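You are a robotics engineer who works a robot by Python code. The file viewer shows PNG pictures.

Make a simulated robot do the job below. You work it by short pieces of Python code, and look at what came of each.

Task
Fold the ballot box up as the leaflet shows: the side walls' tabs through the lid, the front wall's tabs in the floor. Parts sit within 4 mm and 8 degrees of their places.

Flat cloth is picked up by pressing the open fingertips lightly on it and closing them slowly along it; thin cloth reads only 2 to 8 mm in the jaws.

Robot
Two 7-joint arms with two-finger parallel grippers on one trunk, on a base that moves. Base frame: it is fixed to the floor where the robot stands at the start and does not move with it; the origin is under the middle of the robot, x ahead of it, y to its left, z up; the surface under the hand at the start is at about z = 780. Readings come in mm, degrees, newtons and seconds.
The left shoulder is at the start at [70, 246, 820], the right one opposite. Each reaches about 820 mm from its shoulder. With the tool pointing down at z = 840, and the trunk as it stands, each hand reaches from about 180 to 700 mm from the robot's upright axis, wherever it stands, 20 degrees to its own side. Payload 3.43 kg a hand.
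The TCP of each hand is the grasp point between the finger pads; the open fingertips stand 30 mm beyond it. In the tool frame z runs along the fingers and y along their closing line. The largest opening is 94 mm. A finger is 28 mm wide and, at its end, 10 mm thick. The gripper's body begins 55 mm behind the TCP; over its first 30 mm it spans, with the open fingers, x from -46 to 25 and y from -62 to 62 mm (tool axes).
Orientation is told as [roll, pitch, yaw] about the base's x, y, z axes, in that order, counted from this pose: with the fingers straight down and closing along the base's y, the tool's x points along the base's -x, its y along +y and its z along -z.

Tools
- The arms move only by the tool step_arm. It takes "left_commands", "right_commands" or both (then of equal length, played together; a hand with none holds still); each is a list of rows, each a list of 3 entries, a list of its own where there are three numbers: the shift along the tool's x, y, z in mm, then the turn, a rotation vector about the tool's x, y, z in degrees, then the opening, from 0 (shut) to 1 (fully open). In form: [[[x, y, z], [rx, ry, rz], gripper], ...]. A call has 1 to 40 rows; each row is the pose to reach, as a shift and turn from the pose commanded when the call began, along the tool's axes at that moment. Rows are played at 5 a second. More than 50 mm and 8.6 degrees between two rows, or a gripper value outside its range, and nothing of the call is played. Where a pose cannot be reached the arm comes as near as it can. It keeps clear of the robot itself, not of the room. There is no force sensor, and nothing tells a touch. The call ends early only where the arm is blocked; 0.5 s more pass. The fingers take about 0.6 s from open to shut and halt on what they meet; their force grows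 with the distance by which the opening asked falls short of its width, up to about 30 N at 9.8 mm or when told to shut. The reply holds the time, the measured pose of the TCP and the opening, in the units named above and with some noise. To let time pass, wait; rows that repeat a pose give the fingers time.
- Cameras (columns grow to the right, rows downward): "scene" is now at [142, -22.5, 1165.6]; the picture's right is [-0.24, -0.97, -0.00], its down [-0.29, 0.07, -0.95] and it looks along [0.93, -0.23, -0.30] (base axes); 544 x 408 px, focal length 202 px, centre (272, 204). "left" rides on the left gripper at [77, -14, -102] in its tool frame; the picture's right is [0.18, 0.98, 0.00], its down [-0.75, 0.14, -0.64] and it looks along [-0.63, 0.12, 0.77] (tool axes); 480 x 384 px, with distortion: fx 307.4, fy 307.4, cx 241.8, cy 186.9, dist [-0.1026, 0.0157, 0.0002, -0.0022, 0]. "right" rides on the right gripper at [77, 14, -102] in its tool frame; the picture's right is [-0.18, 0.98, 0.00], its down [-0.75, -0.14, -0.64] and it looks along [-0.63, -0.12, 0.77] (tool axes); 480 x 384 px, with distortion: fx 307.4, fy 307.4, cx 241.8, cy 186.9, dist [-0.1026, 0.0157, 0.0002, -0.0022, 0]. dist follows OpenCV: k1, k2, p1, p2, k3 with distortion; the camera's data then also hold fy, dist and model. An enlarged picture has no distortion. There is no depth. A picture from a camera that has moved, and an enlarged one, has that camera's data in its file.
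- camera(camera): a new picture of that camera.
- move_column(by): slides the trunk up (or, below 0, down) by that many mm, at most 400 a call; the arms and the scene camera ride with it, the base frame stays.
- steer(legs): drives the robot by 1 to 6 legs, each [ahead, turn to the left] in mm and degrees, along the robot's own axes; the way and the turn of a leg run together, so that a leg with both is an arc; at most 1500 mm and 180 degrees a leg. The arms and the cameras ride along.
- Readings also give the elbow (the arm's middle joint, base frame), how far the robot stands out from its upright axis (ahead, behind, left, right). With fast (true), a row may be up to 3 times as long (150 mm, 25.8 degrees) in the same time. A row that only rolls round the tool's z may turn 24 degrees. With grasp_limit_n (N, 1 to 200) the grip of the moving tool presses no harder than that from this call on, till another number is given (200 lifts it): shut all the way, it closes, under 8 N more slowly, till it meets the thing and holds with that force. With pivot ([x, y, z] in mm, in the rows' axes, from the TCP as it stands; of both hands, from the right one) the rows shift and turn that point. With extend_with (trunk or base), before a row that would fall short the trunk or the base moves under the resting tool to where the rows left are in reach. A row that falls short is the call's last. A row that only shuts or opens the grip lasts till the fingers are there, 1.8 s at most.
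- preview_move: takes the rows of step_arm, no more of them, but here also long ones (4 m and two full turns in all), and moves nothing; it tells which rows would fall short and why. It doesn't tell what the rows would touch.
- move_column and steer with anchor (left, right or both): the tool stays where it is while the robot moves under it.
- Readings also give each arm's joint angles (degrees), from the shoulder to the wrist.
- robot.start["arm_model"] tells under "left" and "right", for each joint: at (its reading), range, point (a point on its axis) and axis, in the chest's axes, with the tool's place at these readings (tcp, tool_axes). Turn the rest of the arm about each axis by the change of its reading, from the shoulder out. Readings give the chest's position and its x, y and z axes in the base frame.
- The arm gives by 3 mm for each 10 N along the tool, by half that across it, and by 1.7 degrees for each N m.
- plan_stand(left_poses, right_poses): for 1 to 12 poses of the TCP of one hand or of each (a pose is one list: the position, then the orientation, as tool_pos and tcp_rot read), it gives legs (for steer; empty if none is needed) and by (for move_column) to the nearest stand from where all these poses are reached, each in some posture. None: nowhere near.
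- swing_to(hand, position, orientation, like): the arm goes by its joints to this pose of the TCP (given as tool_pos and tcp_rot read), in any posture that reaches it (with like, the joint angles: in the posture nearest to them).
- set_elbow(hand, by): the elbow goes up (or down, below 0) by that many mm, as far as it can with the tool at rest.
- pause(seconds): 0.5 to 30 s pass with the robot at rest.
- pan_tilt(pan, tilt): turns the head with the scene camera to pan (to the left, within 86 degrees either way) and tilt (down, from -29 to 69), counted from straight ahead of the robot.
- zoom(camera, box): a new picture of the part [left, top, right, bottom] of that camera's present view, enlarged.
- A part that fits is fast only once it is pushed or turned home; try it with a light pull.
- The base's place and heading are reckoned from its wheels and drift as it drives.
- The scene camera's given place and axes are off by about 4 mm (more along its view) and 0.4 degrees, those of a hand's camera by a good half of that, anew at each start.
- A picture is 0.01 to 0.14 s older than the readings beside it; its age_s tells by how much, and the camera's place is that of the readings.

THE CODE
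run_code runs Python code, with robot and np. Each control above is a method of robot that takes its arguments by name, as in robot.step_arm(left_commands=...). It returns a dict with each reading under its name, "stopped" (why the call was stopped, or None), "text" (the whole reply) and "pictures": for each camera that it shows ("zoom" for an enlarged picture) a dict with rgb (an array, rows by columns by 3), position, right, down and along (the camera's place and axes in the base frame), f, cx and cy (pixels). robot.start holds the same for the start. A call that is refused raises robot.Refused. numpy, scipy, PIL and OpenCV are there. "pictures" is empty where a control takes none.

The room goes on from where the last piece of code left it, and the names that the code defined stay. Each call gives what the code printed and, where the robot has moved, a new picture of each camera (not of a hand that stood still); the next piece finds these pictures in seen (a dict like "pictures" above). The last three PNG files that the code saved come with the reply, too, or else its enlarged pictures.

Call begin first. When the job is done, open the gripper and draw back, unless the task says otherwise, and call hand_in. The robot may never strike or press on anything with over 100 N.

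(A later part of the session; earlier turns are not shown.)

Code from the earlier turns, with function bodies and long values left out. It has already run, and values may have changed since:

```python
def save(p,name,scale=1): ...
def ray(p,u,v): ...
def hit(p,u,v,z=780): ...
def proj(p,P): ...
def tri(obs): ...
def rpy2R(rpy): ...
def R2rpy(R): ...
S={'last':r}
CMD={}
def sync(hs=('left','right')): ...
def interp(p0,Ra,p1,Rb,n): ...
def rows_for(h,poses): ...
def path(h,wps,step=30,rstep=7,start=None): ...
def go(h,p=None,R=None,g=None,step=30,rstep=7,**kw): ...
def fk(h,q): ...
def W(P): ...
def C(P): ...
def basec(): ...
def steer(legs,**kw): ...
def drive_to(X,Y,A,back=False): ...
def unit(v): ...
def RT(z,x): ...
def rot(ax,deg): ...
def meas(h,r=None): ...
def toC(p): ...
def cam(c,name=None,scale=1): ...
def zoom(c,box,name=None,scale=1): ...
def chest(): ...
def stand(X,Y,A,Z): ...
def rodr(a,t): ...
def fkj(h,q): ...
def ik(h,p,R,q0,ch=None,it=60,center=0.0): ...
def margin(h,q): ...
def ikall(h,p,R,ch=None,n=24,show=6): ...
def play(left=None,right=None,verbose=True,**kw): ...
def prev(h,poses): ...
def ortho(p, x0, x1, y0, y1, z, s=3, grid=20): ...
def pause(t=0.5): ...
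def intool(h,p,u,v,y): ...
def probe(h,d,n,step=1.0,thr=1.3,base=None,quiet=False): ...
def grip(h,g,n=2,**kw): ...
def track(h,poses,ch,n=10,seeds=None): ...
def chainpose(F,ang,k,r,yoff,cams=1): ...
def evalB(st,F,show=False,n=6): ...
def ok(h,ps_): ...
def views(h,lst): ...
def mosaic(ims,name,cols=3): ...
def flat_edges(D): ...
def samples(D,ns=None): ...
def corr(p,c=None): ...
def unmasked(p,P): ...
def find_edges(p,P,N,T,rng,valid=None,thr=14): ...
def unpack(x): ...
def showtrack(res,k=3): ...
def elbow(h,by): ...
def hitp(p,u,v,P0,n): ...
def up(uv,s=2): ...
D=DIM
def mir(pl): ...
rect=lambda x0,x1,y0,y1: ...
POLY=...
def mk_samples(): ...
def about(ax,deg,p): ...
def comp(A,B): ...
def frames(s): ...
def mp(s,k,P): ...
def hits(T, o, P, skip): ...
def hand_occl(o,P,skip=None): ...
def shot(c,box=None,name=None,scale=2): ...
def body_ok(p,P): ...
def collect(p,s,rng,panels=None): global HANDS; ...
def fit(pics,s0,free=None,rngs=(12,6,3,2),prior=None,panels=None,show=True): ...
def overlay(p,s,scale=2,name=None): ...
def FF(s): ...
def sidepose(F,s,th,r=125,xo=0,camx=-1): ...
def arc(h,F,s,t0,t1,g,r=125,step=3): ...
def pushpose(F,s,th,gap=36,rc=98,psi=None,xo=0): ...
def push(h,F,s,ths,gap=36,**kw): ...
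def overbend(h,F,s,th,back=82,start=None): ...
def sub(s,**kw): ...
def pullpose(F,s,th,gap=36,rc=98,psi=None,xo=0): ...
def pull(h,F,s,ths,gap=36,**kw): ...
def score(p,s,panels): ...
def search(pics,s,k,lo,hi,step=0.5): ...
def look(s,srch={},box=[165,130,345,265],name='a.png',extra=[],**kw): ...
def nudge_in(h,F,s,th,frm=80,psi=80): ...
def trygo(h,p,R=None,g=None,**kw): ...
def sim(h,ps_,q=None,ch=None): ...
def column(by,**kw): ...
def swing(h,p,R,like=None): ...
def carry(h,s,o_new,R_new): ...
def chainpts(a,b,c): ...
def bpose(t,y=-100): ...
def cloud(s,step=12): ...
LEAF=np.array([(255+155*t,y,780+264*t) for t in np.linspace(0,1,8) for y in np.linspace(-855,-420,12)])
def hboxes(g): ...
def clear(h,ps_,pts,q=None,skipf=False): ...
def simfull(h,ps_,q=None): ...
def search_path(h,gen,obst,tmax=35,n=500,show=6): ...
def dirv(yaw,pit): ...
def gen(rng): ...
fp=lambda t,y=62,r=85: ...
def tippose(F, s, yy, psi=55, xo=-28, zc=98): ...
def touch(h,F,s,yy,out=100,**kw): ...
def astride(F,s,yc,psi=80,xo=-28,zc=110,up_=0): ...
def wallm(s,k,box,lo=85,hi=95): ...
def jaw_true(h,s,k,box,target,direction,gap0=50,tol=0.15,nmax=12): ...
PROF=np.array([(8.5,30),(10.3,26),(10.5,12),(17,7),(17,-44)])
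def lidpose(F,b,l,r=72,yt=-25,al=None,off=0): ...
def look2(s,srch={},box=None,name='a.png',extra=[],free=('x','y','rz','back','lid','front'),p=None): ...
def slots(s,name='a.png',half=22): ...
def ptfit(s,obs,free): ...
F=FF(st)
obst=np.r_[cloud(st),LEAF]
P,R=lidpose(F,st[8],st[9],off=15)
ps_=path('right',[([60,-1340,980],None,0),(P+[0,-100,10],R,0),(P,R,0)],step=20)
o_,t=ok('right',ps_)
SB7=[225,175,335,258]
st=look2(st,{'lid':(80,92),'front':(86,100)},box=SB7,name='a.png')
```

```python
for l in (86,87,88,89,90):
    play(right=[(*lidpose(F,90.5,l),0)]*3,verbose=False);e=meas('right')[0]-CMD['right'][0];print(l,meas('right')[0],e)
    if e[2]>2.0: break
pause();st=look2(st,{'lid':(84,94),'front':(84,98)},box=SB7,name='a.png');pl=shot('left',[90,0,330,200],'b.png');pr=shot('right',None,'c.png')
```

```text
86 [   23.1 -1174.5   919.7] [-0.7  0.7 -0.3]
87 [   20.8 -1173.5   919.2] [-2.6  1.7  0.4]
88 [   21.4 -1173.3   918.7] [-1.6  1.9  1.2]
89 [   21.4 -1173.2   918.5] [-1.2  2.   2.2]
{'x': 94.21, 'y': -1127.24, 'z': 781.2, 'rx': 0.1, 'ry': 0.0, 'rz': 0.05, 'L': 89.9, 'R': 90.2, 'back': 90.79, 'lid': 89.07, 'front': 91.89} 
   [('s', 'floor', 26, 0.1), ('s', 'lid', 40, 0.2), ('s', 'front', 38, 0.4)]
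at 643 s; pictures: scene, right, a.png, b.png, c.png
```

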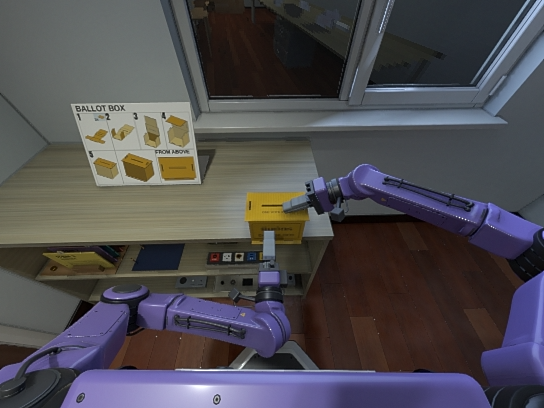

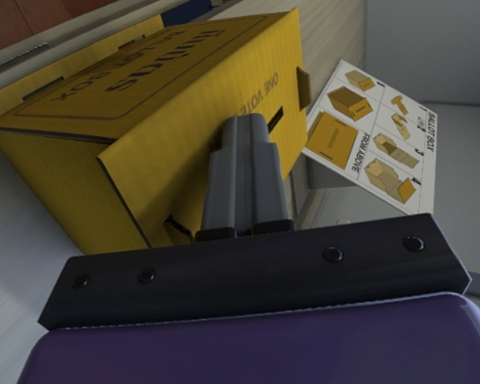

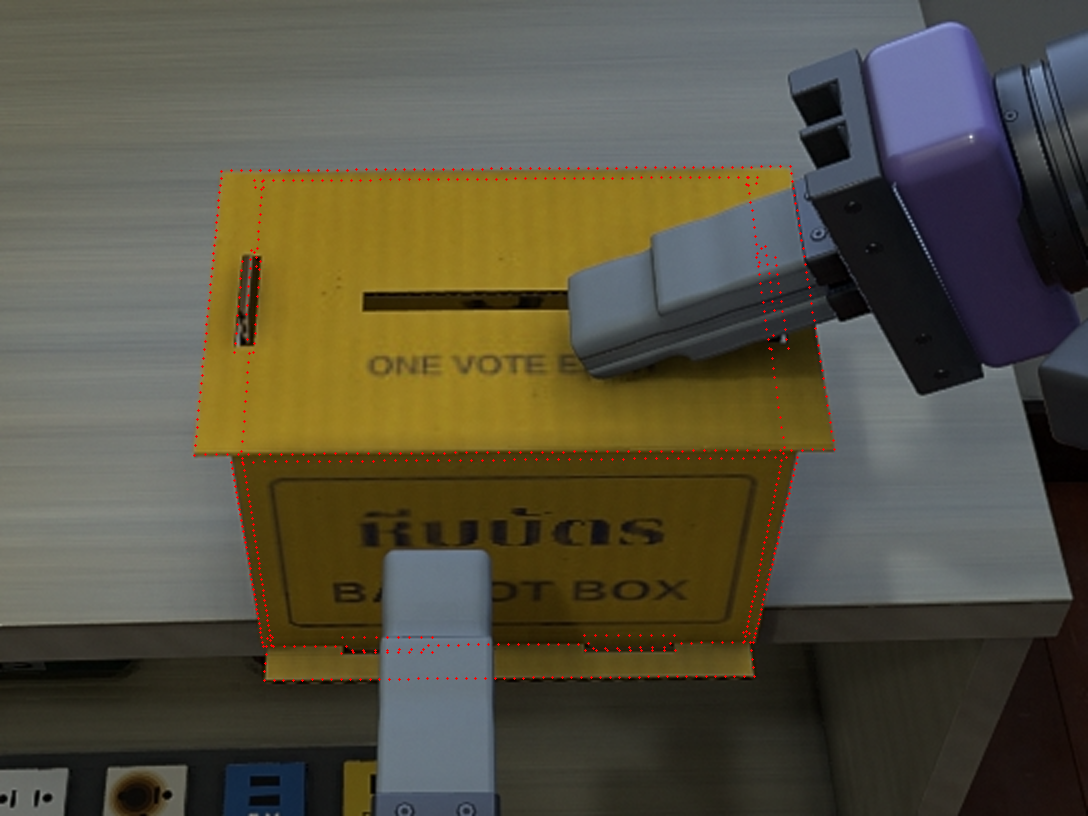

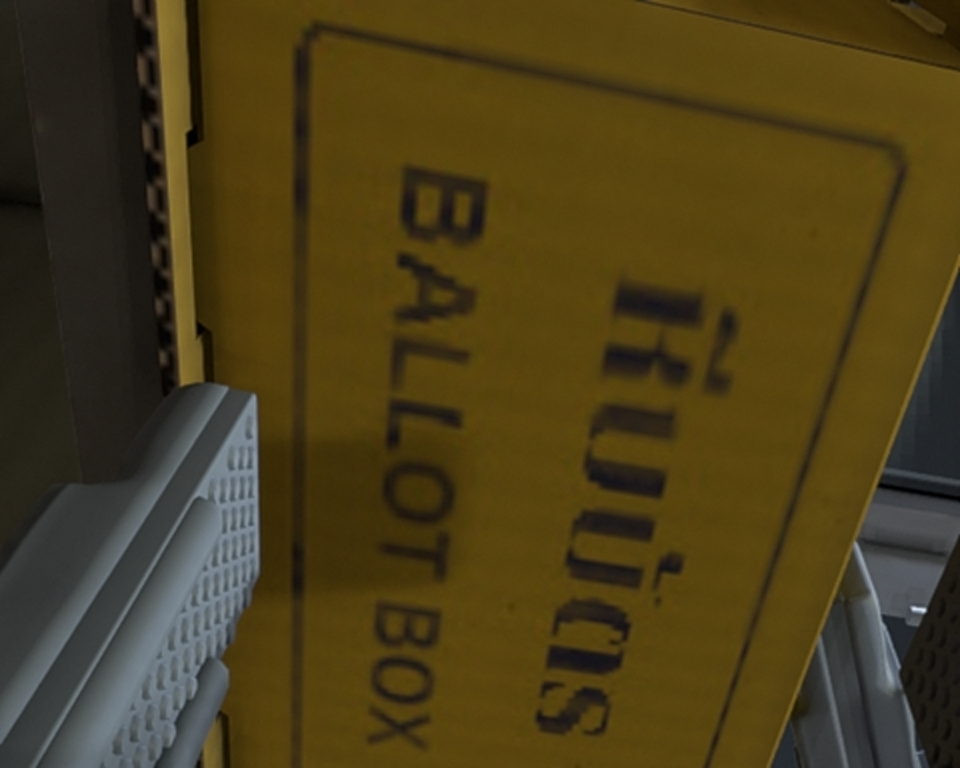

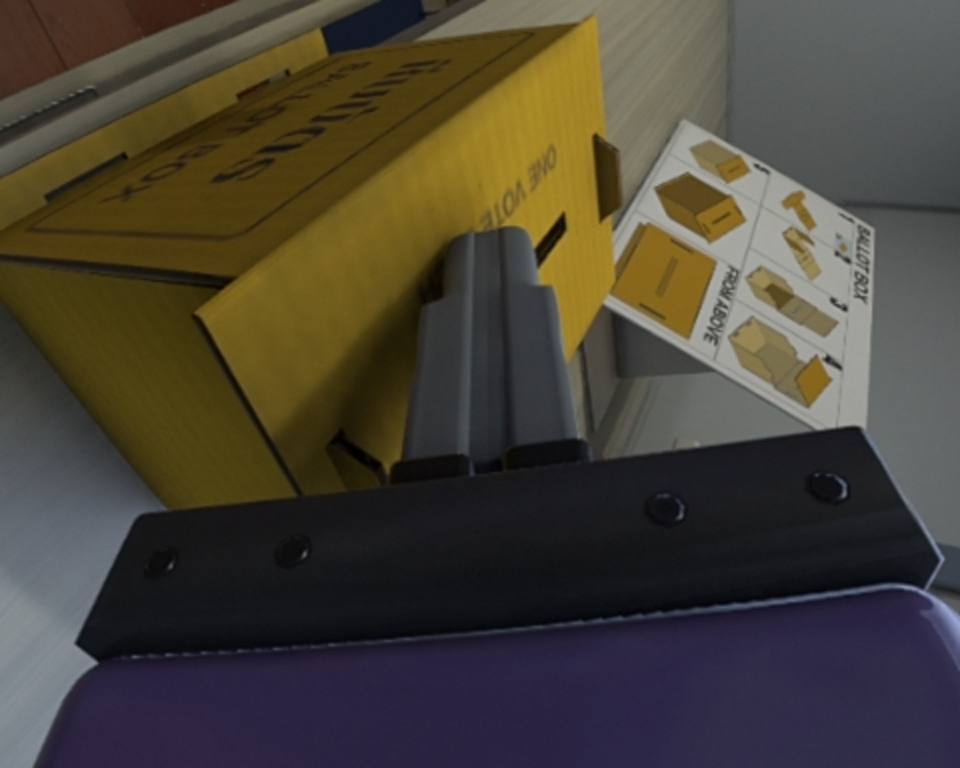

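```python
pause(3)
play(right=[(*lidpose(F,90.5,l),0) for l in (88,87,86,85,84,83,82,81,80,80)]);pause(1)
st=look2(st,{'lid':(78,94),'front':(84,98)},box=SB7,name='a.png');pl=shot('left',[90,0,330,200],'b.png');pr=shot('right',None,'c.png')
```

```text
right at [   27.4 -1174.4   927.7] err [0.3 0.8 0.5] roterr [-0.3  0.1 -0.1] grip 0.1 q [ 88.  50.  84.  99. -16. -57.  40.] elb [ -203. -1567.  1058.]
{'x': 94.41, 'y': -1127.48, 'z': 781.2, 'rx': 0.1, 'ry': 0.0, 'rz': 0.08, 'L': 89.9, 'R': 90.2, 'back': 90.67, 'lid': 89.27, 'front': 91.65} 
   [('s', 'floor', 26, 0.1), ('s', 'lid', 43, 0.2), ('s', 'front', 38, 0.3)]
at 650 s; pictures: scene, right, a.png, b.png, c.png
```

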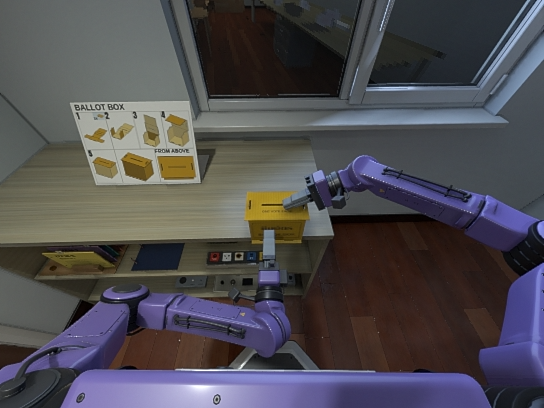

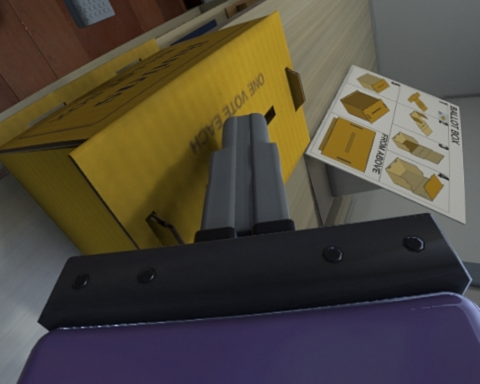

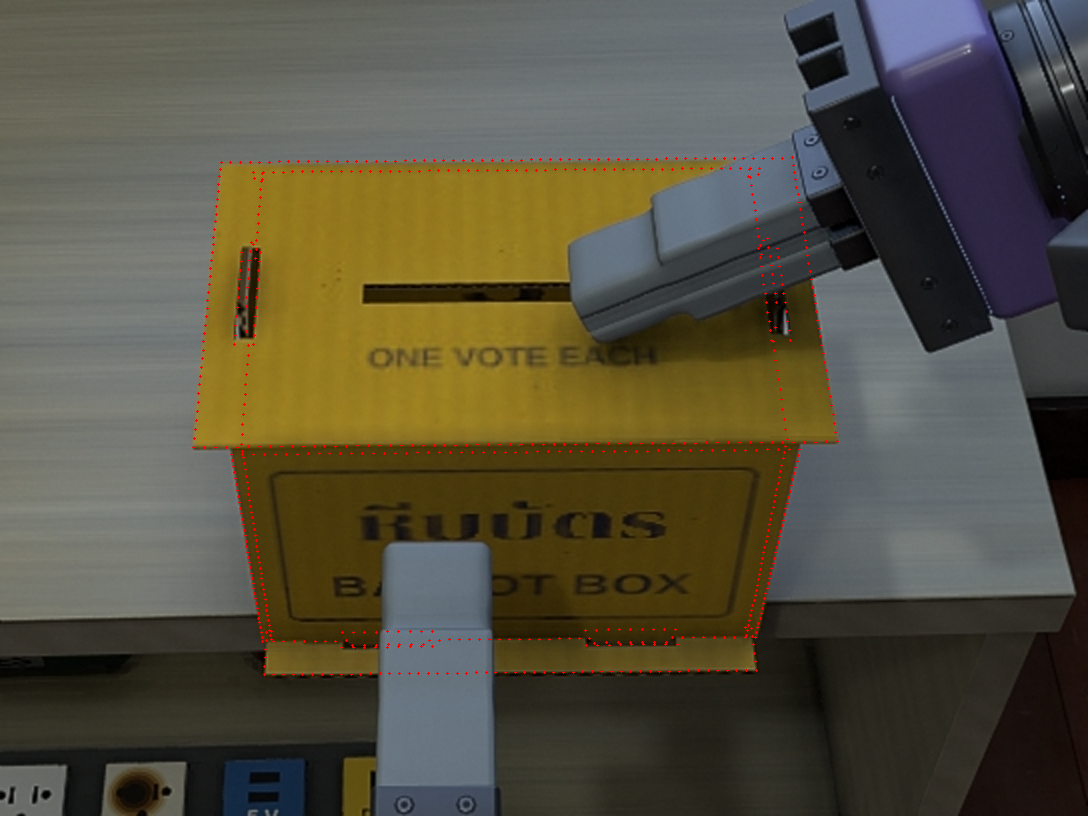

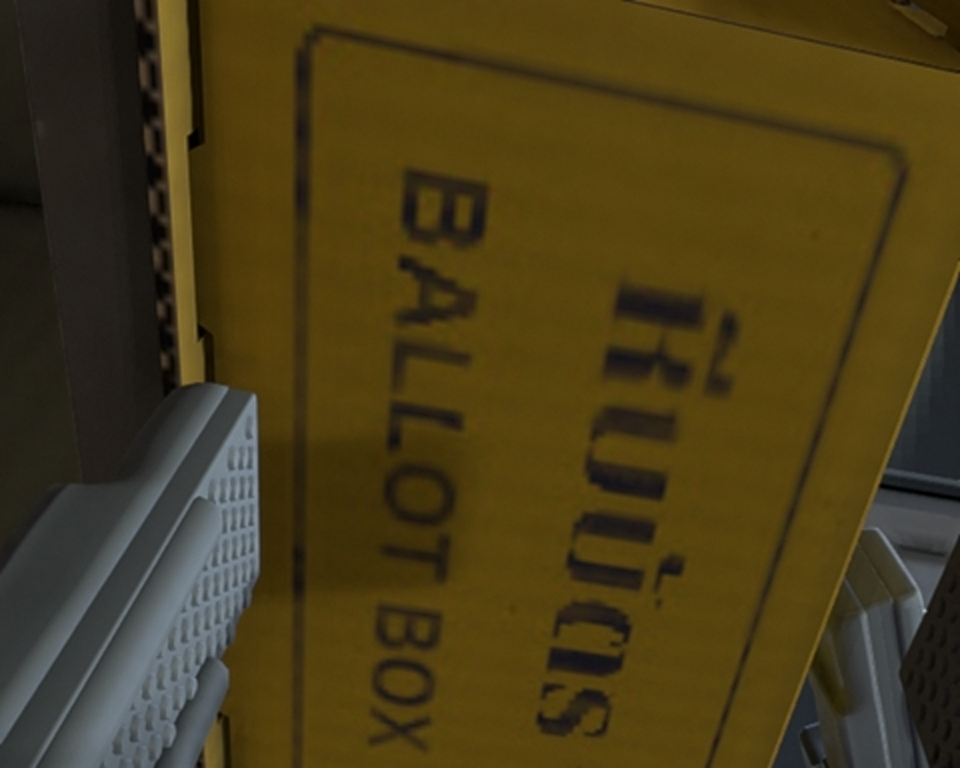

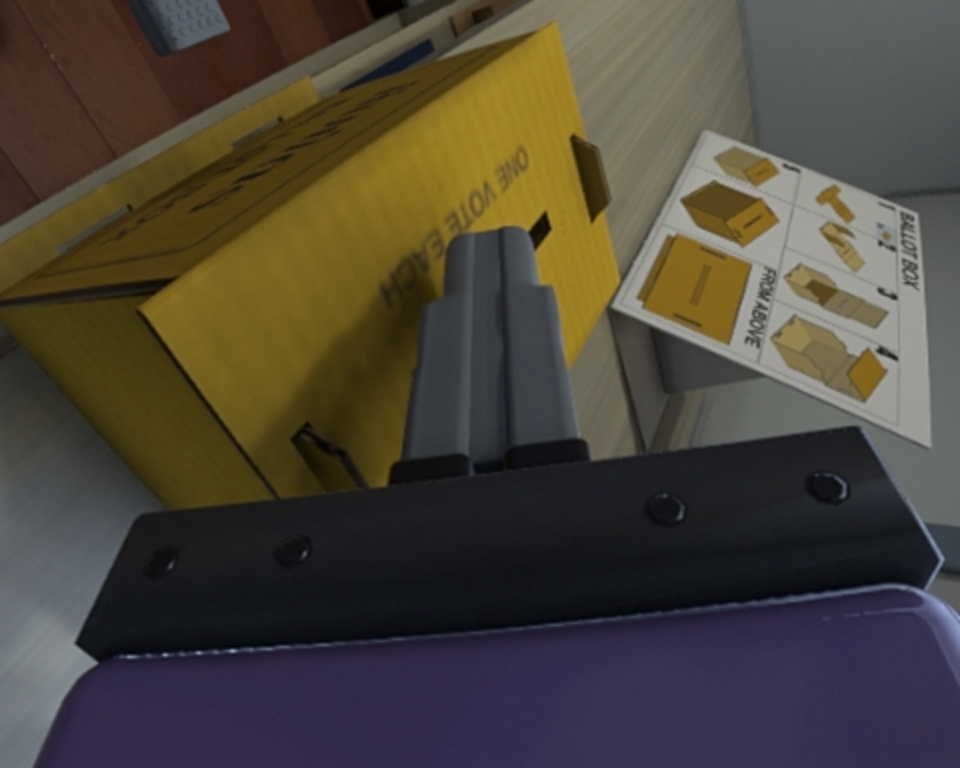

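```python
trygo('right',CMD['right'][0]+[0,-20,45],step=10)
trygo('right',[60,-1330,990],RT([0,0.95,-0.3],[-0.2,0,1]),0,step=25)
grip('left',0,n=4)
trygo('left',[-75,-1127,808],step=10)
trygo('left',[-50,-1127,808],step=8)
trygo('left',[15,-1127,808],step=4)
trygo('left',[-60,-1127,812],step=12)
pause();SB7=[222,160,332,243]
st=look2(sub(st,x=st[0]+61),box=SB7,name=None,free=('x','y','rz'))
st=fit([S['pic']],st,free=['x','y','rz'],rngs=(20,10,5,2));overlay(S['pic'],st,name='a.png');
```

```text
right at [   26.3 -1194.6   971.3] err [-0.7  0.6 -0.9] roterr [-0.3  0.1 -0.1] grip 0.1 q [ 94.  54.  84. 100. -13. -62.  44.] elb [ -216. -1579.  1077.]
right at [   59.8 -1328.5   989.7] err [-0.2  1.5 -0.3] roterr [-0.3 -0.2  0.1] grip 0.1 q [100.  64.  73.  88.  11. -79. 100.] elb [ -262. -1609.  1089.]
left at [  -83.6 -1104.7   848.6] err [ 1.4  0.3 -1.4] roterr [ 0.1 -0.5 -0.1] grip 0.2 q [ 39.  25.  83. 124. -99. 126. 133.] elb [-227. -774.  856.]
left at [  -73.6 -1126.9   805.6] err [ 1.4  0.1 -2.4] roterr [-0.  -0.4 -0.1] grip 0.2 q [ 40.  20.  80. 113. -98. 124. 140.] elb [-224. -797.  851.]
left at [  -48.7 -1127.9   806.7] err [ 1.3 -0.9 -1.3] roterr [ 0.1 -0.3 -0.1] grip 0.2 q [ 43.  20.  80. 111. -92. 122. 144.] elb [-212. -798.  861.]
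left at [   15.8 -1127.6   806.3] err [ 0.8 -0.6 -1.7] roterr [ 0.1 -0.3 -0.1] grip 0.2 q [ 49.  20.  82. 103. -80. 111. 154.] elb [-187. -800.  881.]
left at [  -59.5 -1126.9   812. ] err [0.5 0.1 0. ] roterr [ 0.1 -0.2 -0.2] grip 0.2 q [ 42.  21.  80. 113. -94. 122. 142.] elb [-218. -799.  856.]
{'x': 153.26, 'y': -1124.96, 'z': 781.2, 'rx': 0.1, 'ry': 0.0, 'rz': 0.05, 'L': 89.9, 'R': 90.2, 'back': 90.67, 'lid': 89.27, 'front': 91.65} 
   [('s', 'floor', 8, 0.1), ('s', 'L', 7, 1.0), ('s', 'R', 17, 0.7), ('s', 'lid', 3, 0.5), ('s', 'front', 2, 1.2)]
{'x': 168.37, 'y': -1128.29, 'z': 781.2, 'rx': 0.1, 'ry': 0.0, 'rz': -0.17, 'L': 89.9, 'R': 90.2, 'back': 90.67, 'lid': 89.27, 'front': 91.65} 
   [('s', 'floor', 42, 0.2), ('s', 'L', 14, 0.2), ('s', 'R', 17, 0.4), ('s', 'lid', 4, 0.9), ('s', 'front', 7, 1.2)]
at 665 s; pictures: scene, right, left, z.png, a.png
```

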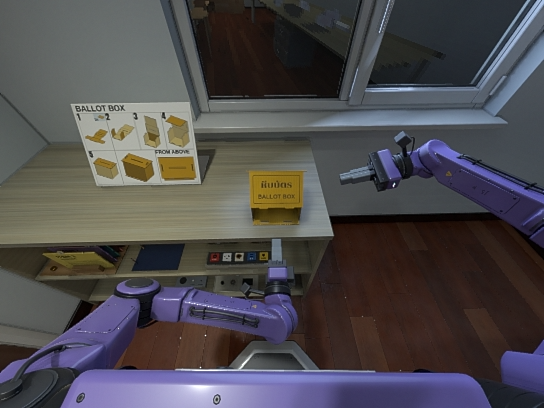

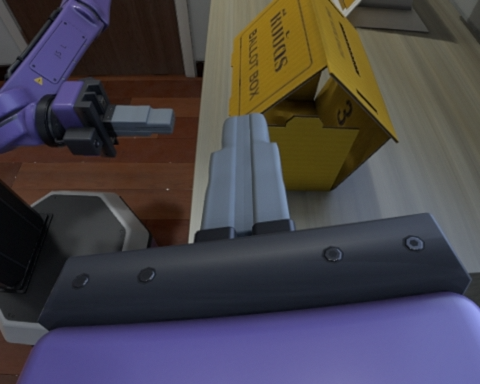

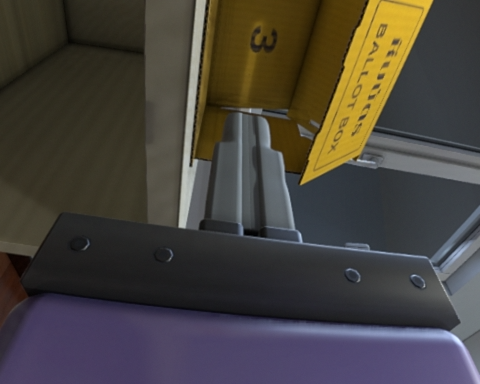

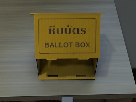

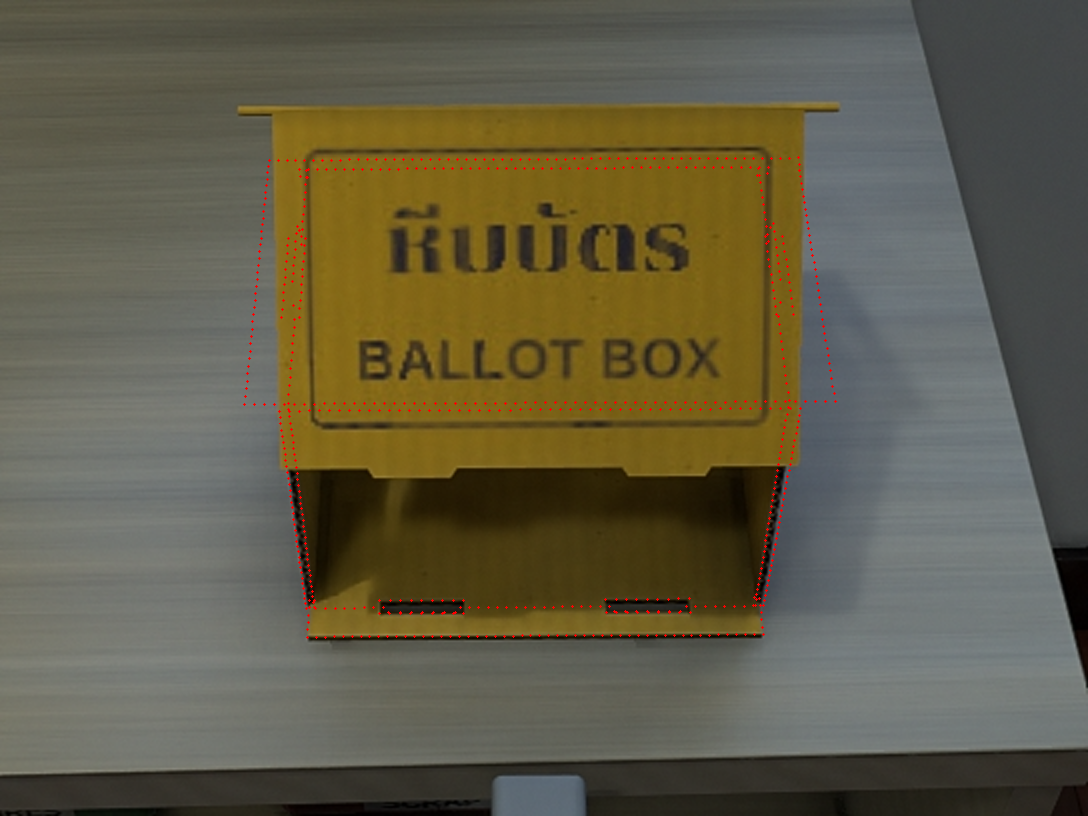

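```python
grip('right',1,n=3)
trygo('right',[110,-1340,950],RT([0,1,0.05],[0,0,1]),1,step=25)
pause();pr=shot('right',[110,0,370,208]);p=shot('scene',[205,140,365,260])
st=sub(st,back=68,lid=58,front=94)
best=max(((sum(score(q_,sub(st,back=b,lid=l,front=f),['back','lid','front']) for q_ in (p,pr)),b,l,f) for b in (64,67,70,73) for l in (53,56,59,62,65) for f in (88,91,94,97)));print(best)
st=fit([p,pr],sub(st,back=best[1],lid=best[2],front=best[3]),free=['x','y','rz','back','lid','front','L','R'],rngs=(10,6,3,2),prior=[3,3,1,1,1,1,2,2,5,5,5]);overlay(p,st,name='a.png');overlay(pr,st,name='b.png');
```

```text
right at [   60.3 -1329.    989.4] err [ 0.3  1.  -0.6] roterr [-0.4  0.3  0.2] grip 94.1 q [100.  64.  74.  88.  10. -79. 101.] elb [ -257. -1612.  1084.]
right at [  108.8 -1338.9   949.5] err [-1.2  1.1 -0.5] roterr [-0.3 -0.1  0.3] grip 94.1 q [ 83.  51.  78.  65.  38. -94. 100.] elb [ -208. -1571.  1039.]
(np.float64(84.737823685011), 73, 65, 94)
{'x': 168.49, 'y': -1127.96, 'z': 781.2, 'rx': 0.1, 'ry': 0.0, 'rz': -0.1, 'L': 89.73, 'R': 90.87, 'back': 71.41, 'lid': 67.43, 'front': 89.52} 
   [('s', 'floor', 50, 0.1), ('s', 'L', 14, 0.2), ('s', 'R', 14, 1.2), ('s', 'front', 41, 0.2), ('r', 'L', 5, 0.3), ('r', 'R', 13, 0.2), ('r', 'back', 15, 0.6), ('r', 'lid', 43, 0.8), ('r', 'front', 62, 0.2)]
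at 668 s; pictures: scene, right, a.png, b.png
```

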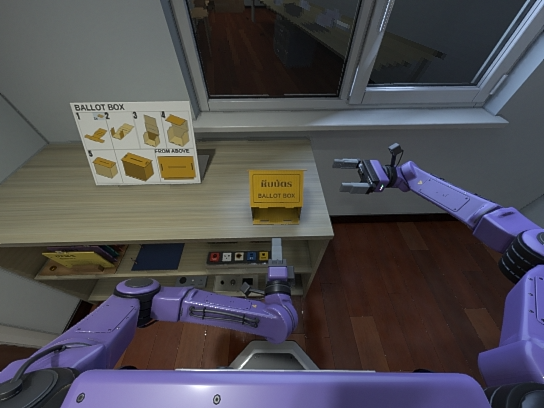

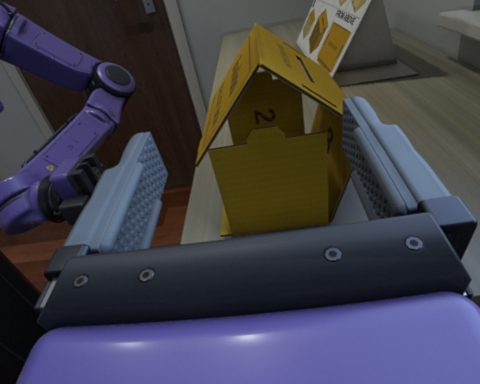

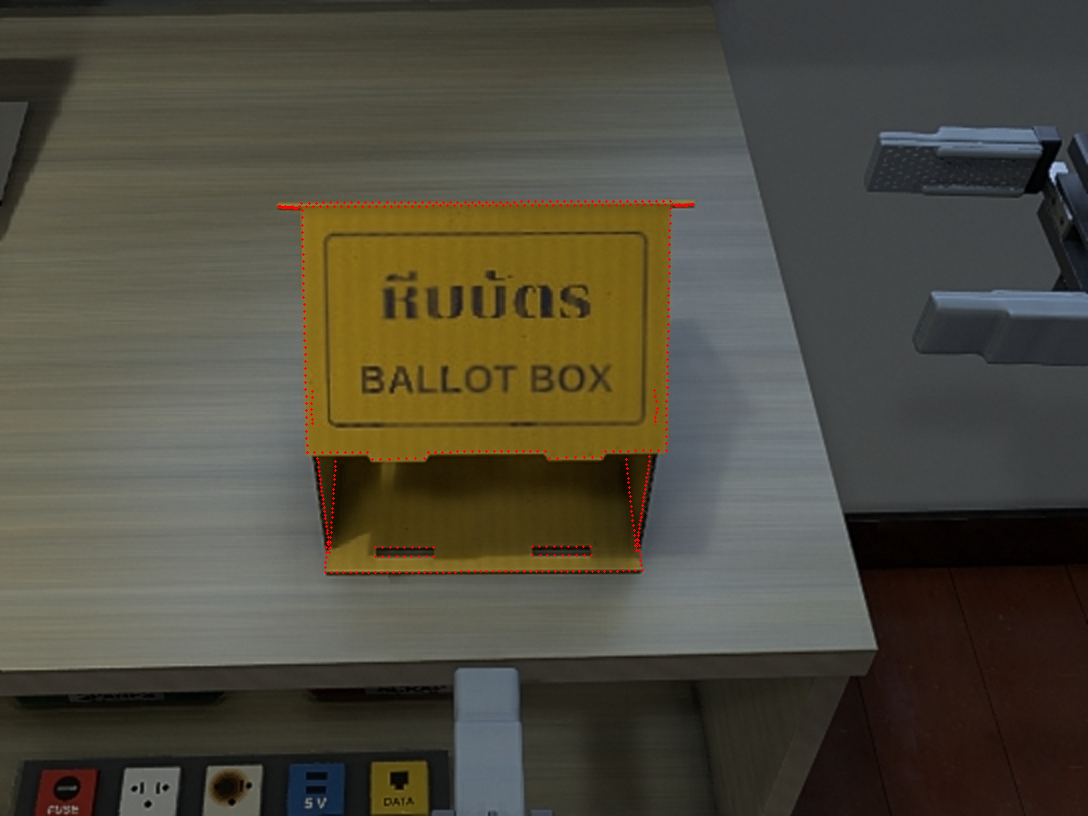

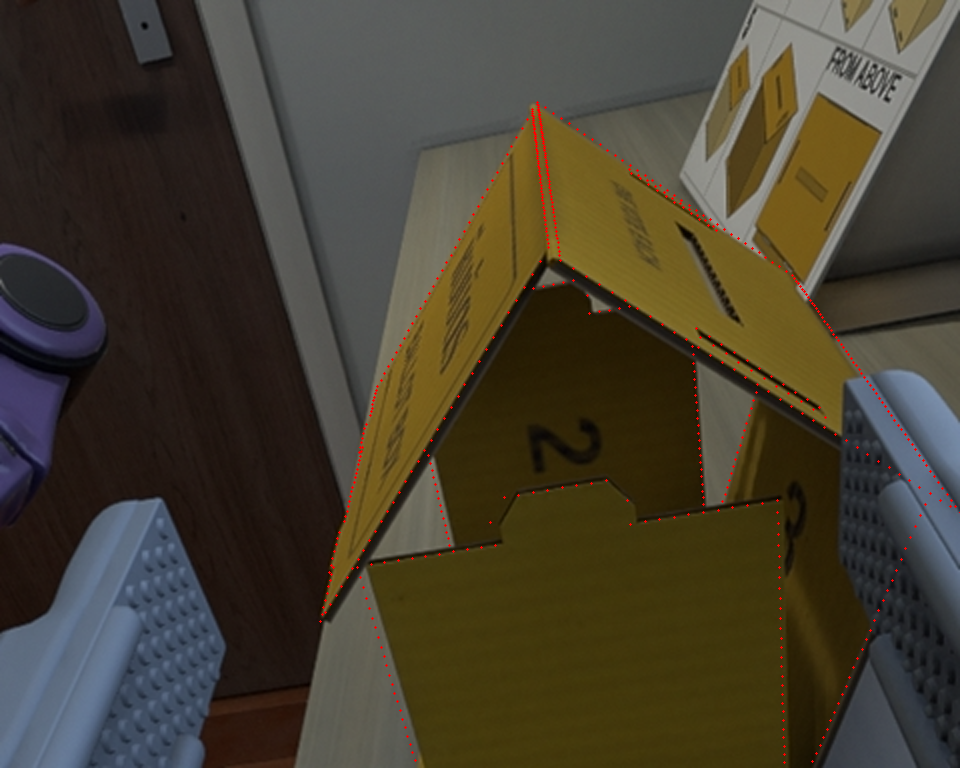

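```python
import inspect
p=shot('scene',None,'s.png',2)
p=shot('scene',[222,140,342,243],'a.png',2)
p=shot('left',None,'l.png',2)
print({k:(np.array(v).round(1).tolist()) for k,v in POLY.items()})
```

```text
{'floor': [[-120.9, -79.3], [-120.9, 79.3], [0.0, 79.3], [0.0, -79.3]], 'L': [[-107.3, 79.3], [-107.3, 189.5], [-71.5, 189.5], [-71.5, 196.0], [-67.0, 202.1], [-41.9, 202.1], [-37.4, 196.0], [-37.4, 189.5], [-1.6, 189.5], [-1.6, 79.3]], 'R': [[-1.6, -79.3], [-1.6, -189.5], [-37.4, -189.5], [-37.4, -196.0], [-41.9, -202.1], [-67.0, -202.1], [-71.5, -196.0], [-71.5, -189.5], [-107.3, -189.5], [-107.3, -79.3]], 'back': [[0.0, -80.4], [0.0, 80.4], [111.9, 80.4], [111.9, -80.4]], 'lid': [[110.4, -90.9], [110.4, 90.9], [221.0, 90.9], [221.0, -90.9]], 'front': [[221.0, 80.4], [331.3, 80.4], [331.3, 53.2], [334.3, 51.4], [334.3, 28.0], [331.3, 26.2], [331.3, -26.2], [334.3, -28.0], [334.3, -51.4], [331.3, -53.2], [331.3, -80.4], [221.0, -80.4]]}
at 668 s; pictures: s.png, a.png, l.png
```

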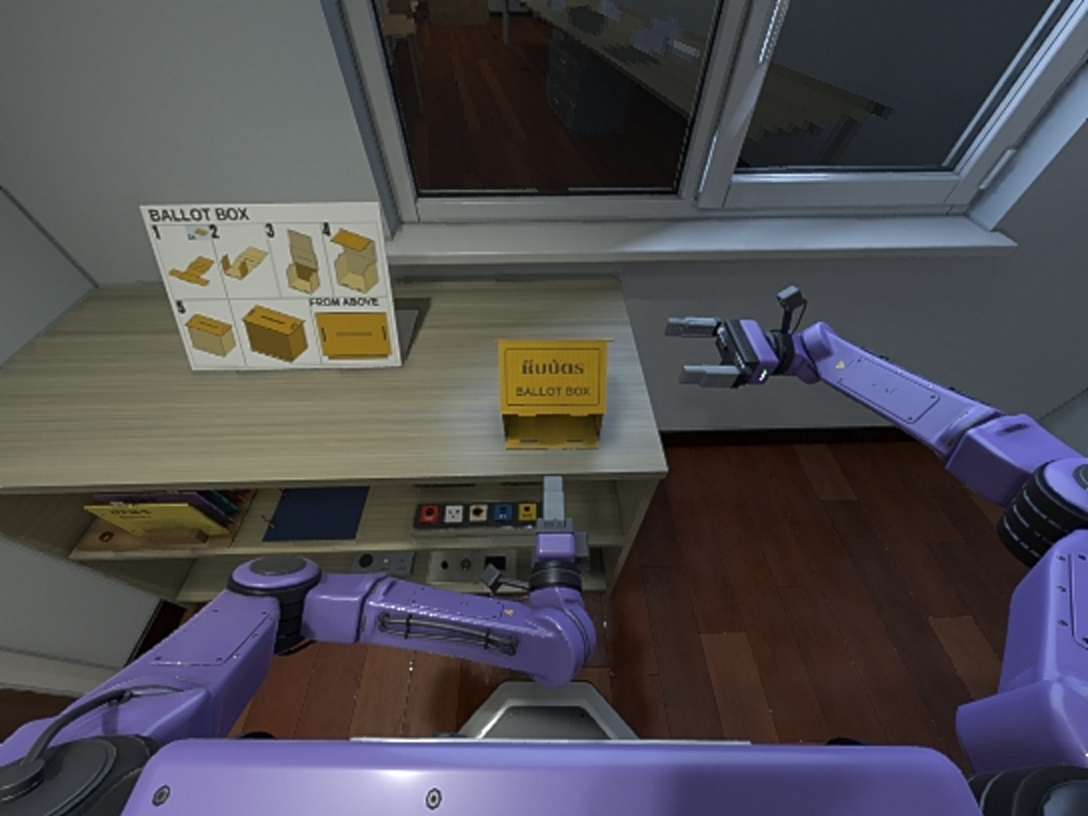

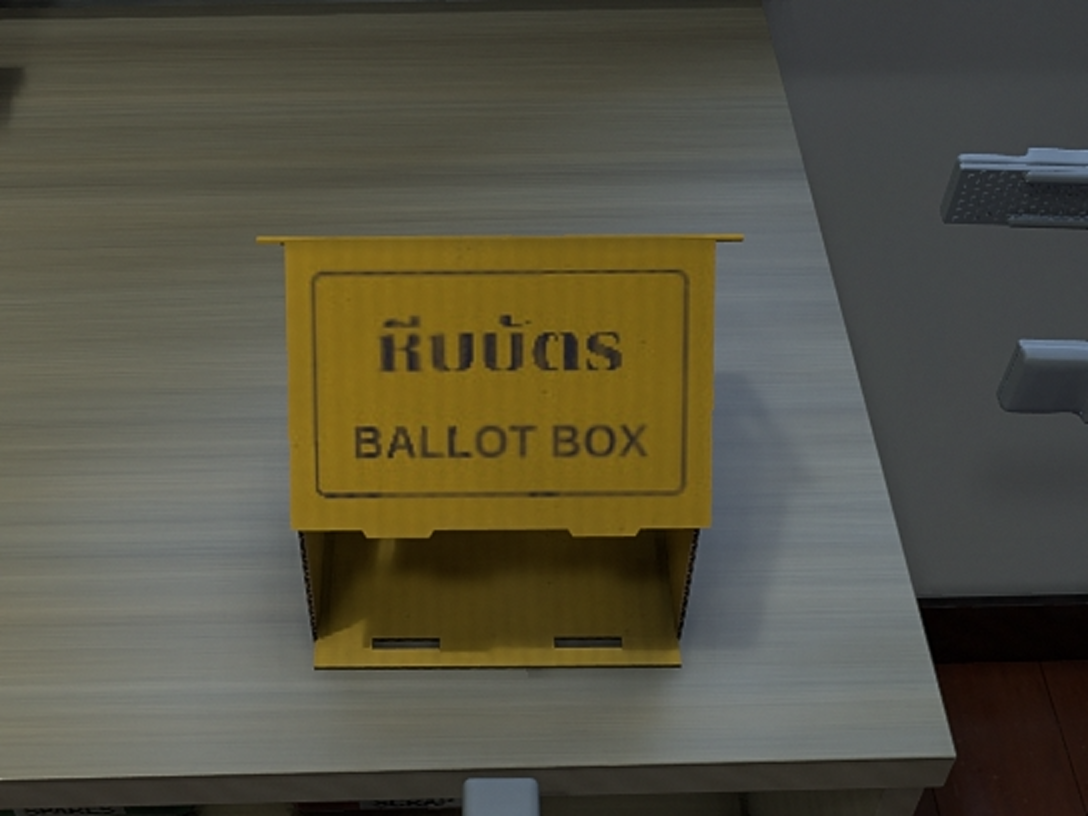

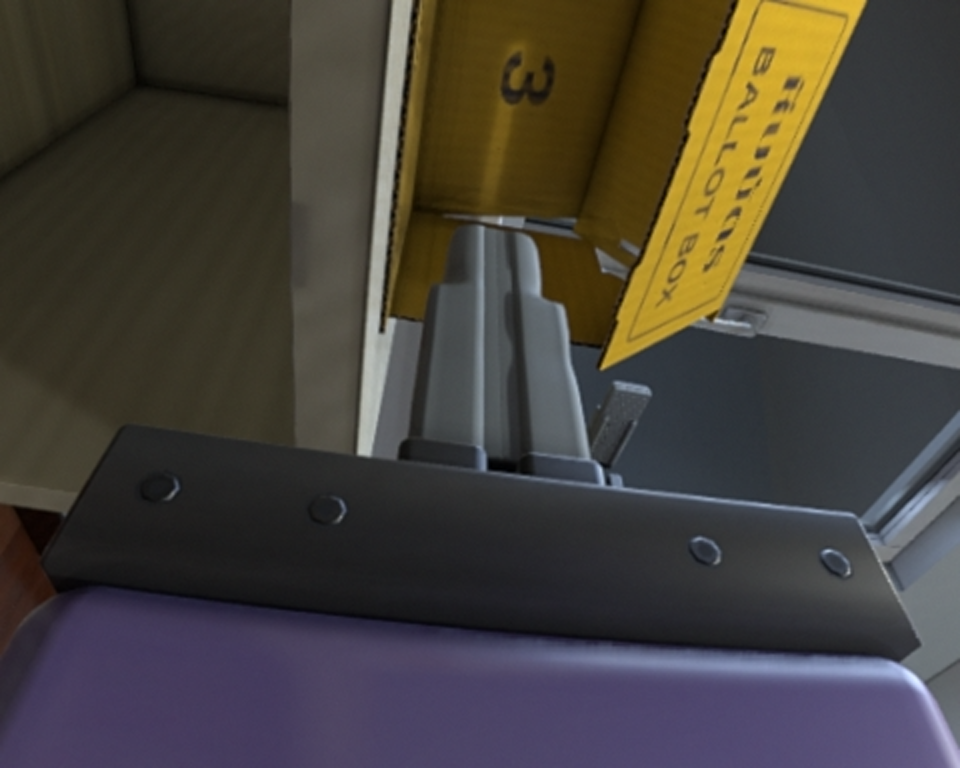

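```python
p=shot('scene',[85,140,205,190],'a.png',2)
p=shot('scene',[72,100,202,155],'b.png',2)
print(PROF); print(D)
```

```text
[[  8.5  30. ]
 [ 10.3  26. ]
 [ 10.5  12. ]
 [ 17.    7. ]
 [ 17.  -44. ]]
{'wf': np.float64(79.32166664949246), 'Lf': np.float64(120.94229363406053), 'sx0': np.float64(-107.30717104822438), 'sx1': np.float64(-1.5850519611010574), 'sh': np.float64(189.4579204741005), 'th': np.float64(202.13295585614065), 'tx0': -71.5, 'tx1': -37.4, 'wb': np.float64(80.4486102429428), 'x1': np.float64(111.85811145718166), 'x2': np.float64(221.03078083297584), 'x3': np.float64(331.2879547963243), 'wl': np.float64(90.90098998621475), 'wfr': np.float64(80.35323220932416), 'ls0': 76.3, 'ls1': 81.9, 'lsx0': 148.5, 'lsx1': 184.3, 'fs0': -111.2, 'fs1': -105.6, 'fy0': 25.0, 'fy1': 54.6}
at 668 s; pictures: a.png, b.png
```

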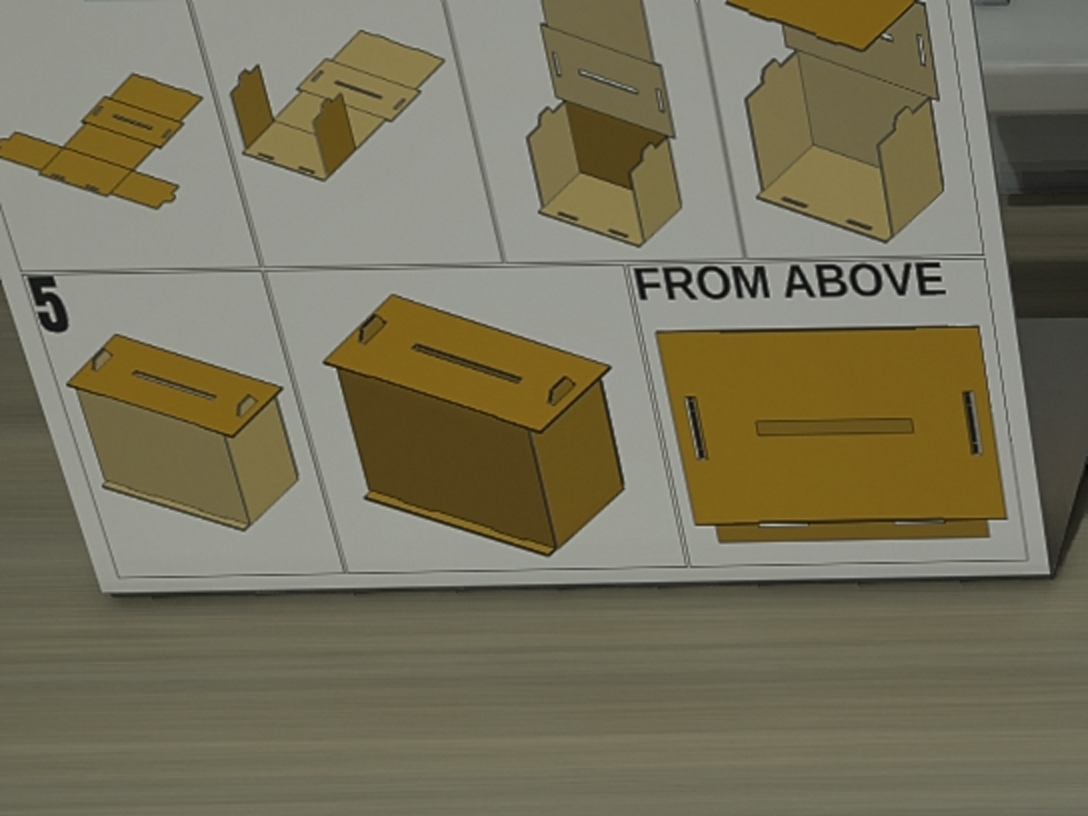

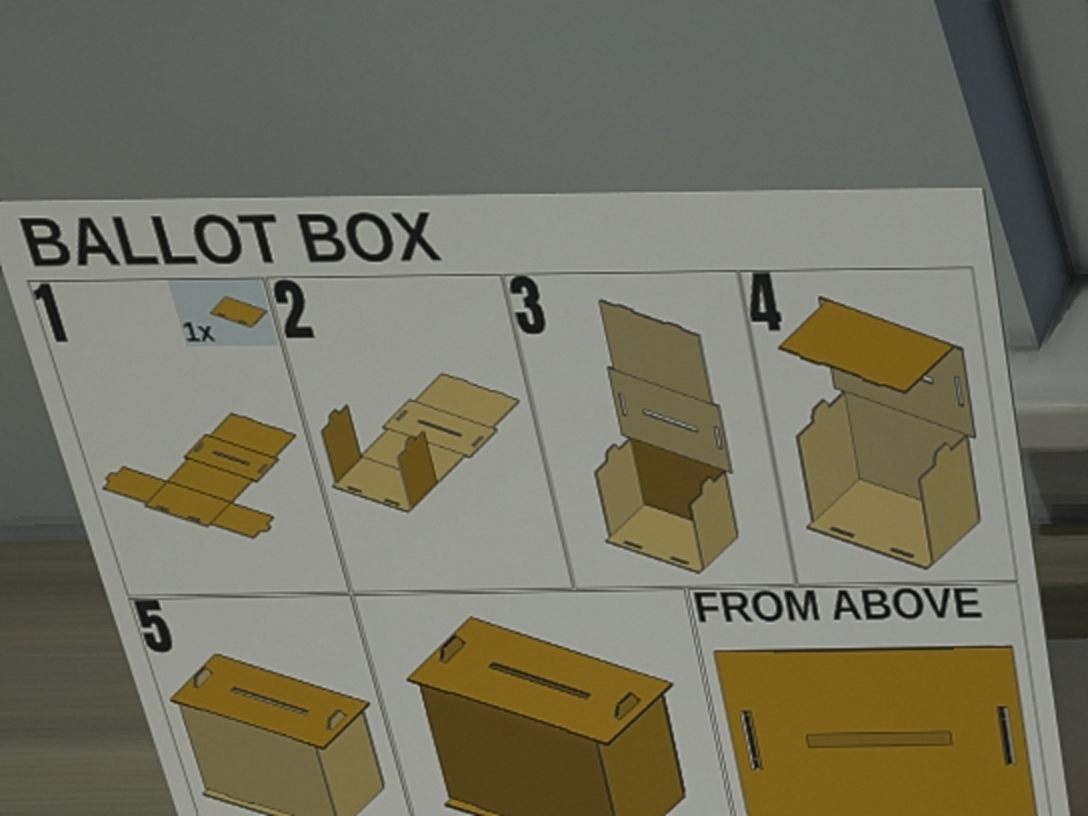

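```python
BX=[222,140,342,243]
st=look2(st,{},BX,'a.png',free=('x','y','rz','L','R','back','lid','front'));print(st)
F=FF(st);b0,l0=st[8],st[9]
RR=80;YT=-15
LP=lambda b,l,off=0,r=None,yt=None: lidpose(F,b,l,r=r or RR,yt=YT if yt is None else yt,off=off)
p1,R1=LP(b0,l0,25);print(p1,R1.round(2),CMD['right'])
pre=p1+np.array([0,-130,30])
ps=path('right',[(pre,R1,0),(p1,R1,0),(*LP(b0,l0,3),0)],30,7)
print(len(ps),clear('right',ps,cloud(st)))
seq=[(b0,l0),(76,69),(81,72),(86,76),(89,80),(90,85),(90,90)]
ps2=[(*LP(b,l),0) for b,l in seq]
for q in ps2: print(q[0].round(1))
prev('right',ps+ps2)
```

```text
{'x': 168.34, 'y': -1127.95, 'z': 781.2, 'rx': 0.1, 'ry': 0.0, 'rz': -0.09, 'L': 89.75, 'R': 89.97, 'back': 72.08, 'lid': 66.91, 'front': 88.84} 
   [('s', 'floor', 50, 0.2), ('s', 'L', 14, 0.3), ('s', 'R', 14, 0.4), ('s', 'front', 42, 0.1)]
[  168.3 -1127.9   781.2     0.1     0.     -0.1    89.7    90.     72.1    66.9    88.8]
[  172.4 -1167.7   974.6] [[-0.8  0.6 -0.2]
 [ 0.   0.4  0.9]
 [ 0.7  0.7 -0.3]] (array([  110., -1340.,   950.]), array([[ 0.,  1.,  0.],
       [-0.,  0.,  1.],
       [ 1., -0.,  0.]]))
14 ('obj', (0, 13, 0), 'counter', (119, 13, 2))
[  156.  -1167.7   955.7]
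[  142.4 -1166.6   953.5]
[  124.8 -1165.8   948.2]
[  107.  -1165.8   939. ]
[   96.  -1165.7   930.5]
[   90.6 -1165.7   922.6]
[   88.3 -1165.7   915.7]
right hand would fall short: row 8, 9, 10 (row 8: the arm is stretched; short by 13.0 mm and 7.0 degrees; another posture of the arm reaches the last pose; with extend_with the robot looks for a place from which the rows are in reach)
at 668 s; pictures: scene, a.png
```

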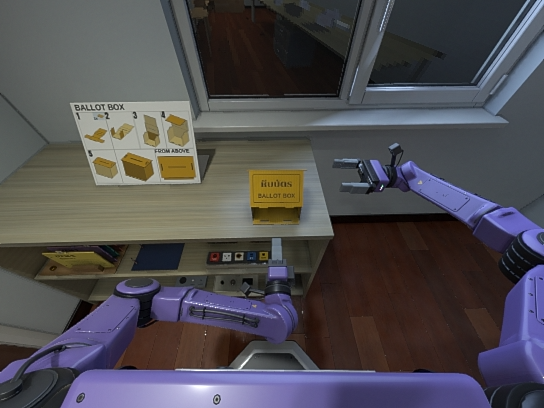

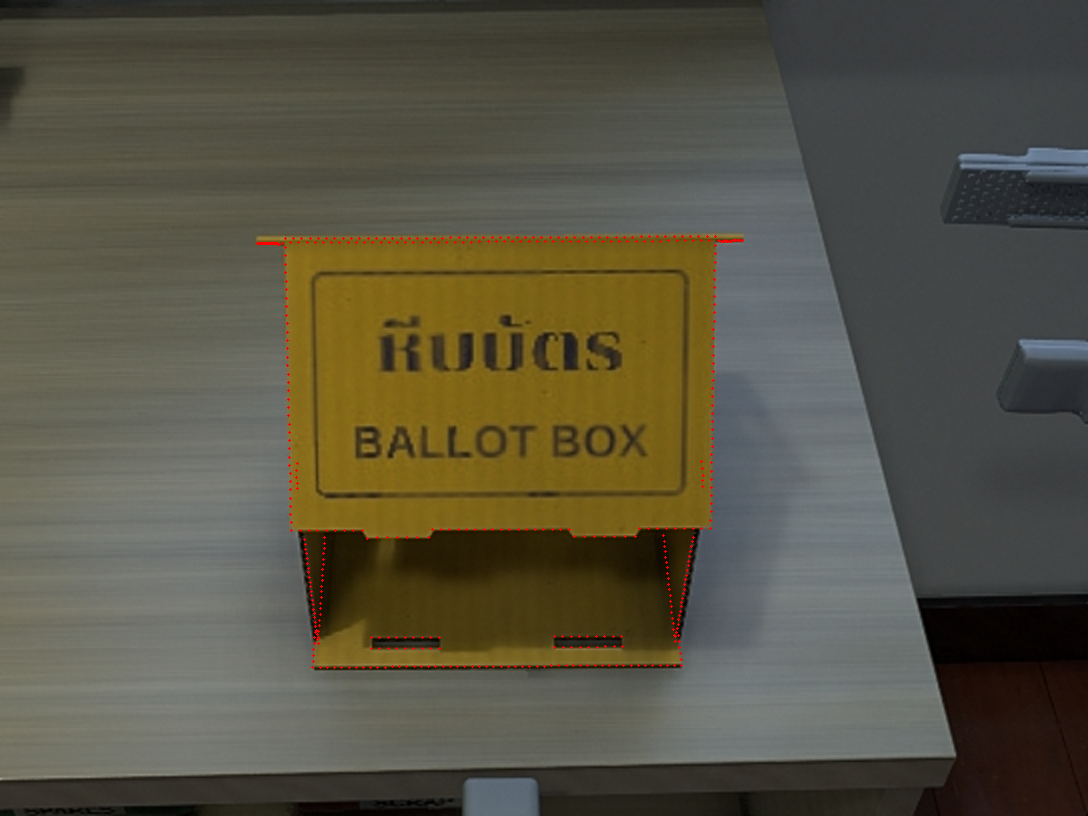

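```python
for off,dy,dz in [(15,-85,10),(15,-85,30),(12,-80,0)]:
    p1,R1=LP(b0,l0,off)
    pre=p1+np.array([0,dy,dz])
    ps=path('right',[(pre,R1,0),(p1,R1,0)],30,7)
    print(off,dy,dz,len(ps),clear('right',ps,cloud(st)))
    prev('right',ps+ps2)
```

```text
15 -85 10 11 ('obj', (9, 10, 0), 'counter', (128, 10, 2))
every row is in reach
15 -85 30 12 ('obj', (9, 11, 0), 'counter', (128, 11, 2))
every row is in reach
12 -80 0 11 ('obj', (5, 9, 0), 'counter', (120, 4, 2))
every row is in reach
at 668 s; pictures: scene
```

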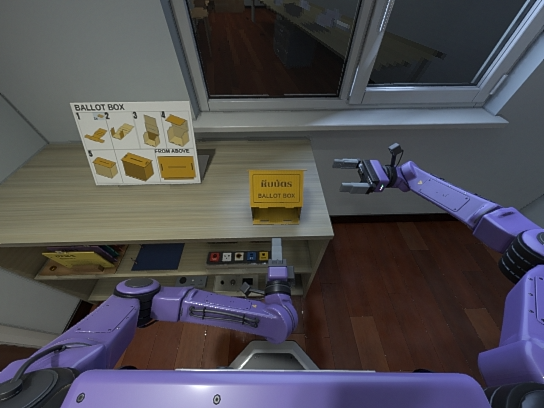

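```python
grip('right',0,3)
p1,R1=LP(b0,l0,15);pre=p1+np.array([0,-85,10])
play(right=path('right',[(pre,R1,0),(p1,R1,0)],25,6))
go('right',*LP(b0,l0,2),0,step=5)
st=look2(st,{},BX,'a.png');print(st)
```

```text
right at [  109.8 -1339.    949.8] err [-0.2  1.  -0.2] roterr [-0.1 -0.   0.2] grip 0.2 q [ 83.  51.  78.  65.  38. -94. 100.] elb [ -210. -1572.  1037.]
right at [  166.3 -1168.1   968. ] err [ 0.5 -0.4  0.9] roterr [-0.1  0.2  0.1] grip 0.2 q [  88.   11.   78.   26.   29. -109.   72.] elb [ -120. -1391.  1052.]
right at [  156.5 -1167.1   956.9] err [-0.8  0.6 -0.4] roterr [-0.   0.2  0.1] grip 0.2 q [  89.   16.   77.   34.   27. -103.   68.] elb [ -121. -1414.  1056.]
{'x': 168.25, 'y': -1128.12, 'z': 781.2, 'rx': 0.1, 'ry': 0.0, 'rz': -0.09, 'L': 89.75, 'R': 89.97, 'back': 72.45, 'lid': 67.79, 'front': 88.25} 
   [('s', 'floor', 50, 0.2), ('s', 'L', 13, 0.2), ('s', 'R', 13, 0.5), ('s', 'front', 42, 0.1)]
[  168.2 -1128.1   781.2     0.1     0.     -0.1    89.7    90.     72.4    67.8    88.2]
at 673 s; pictures: scene, right, a.png
```

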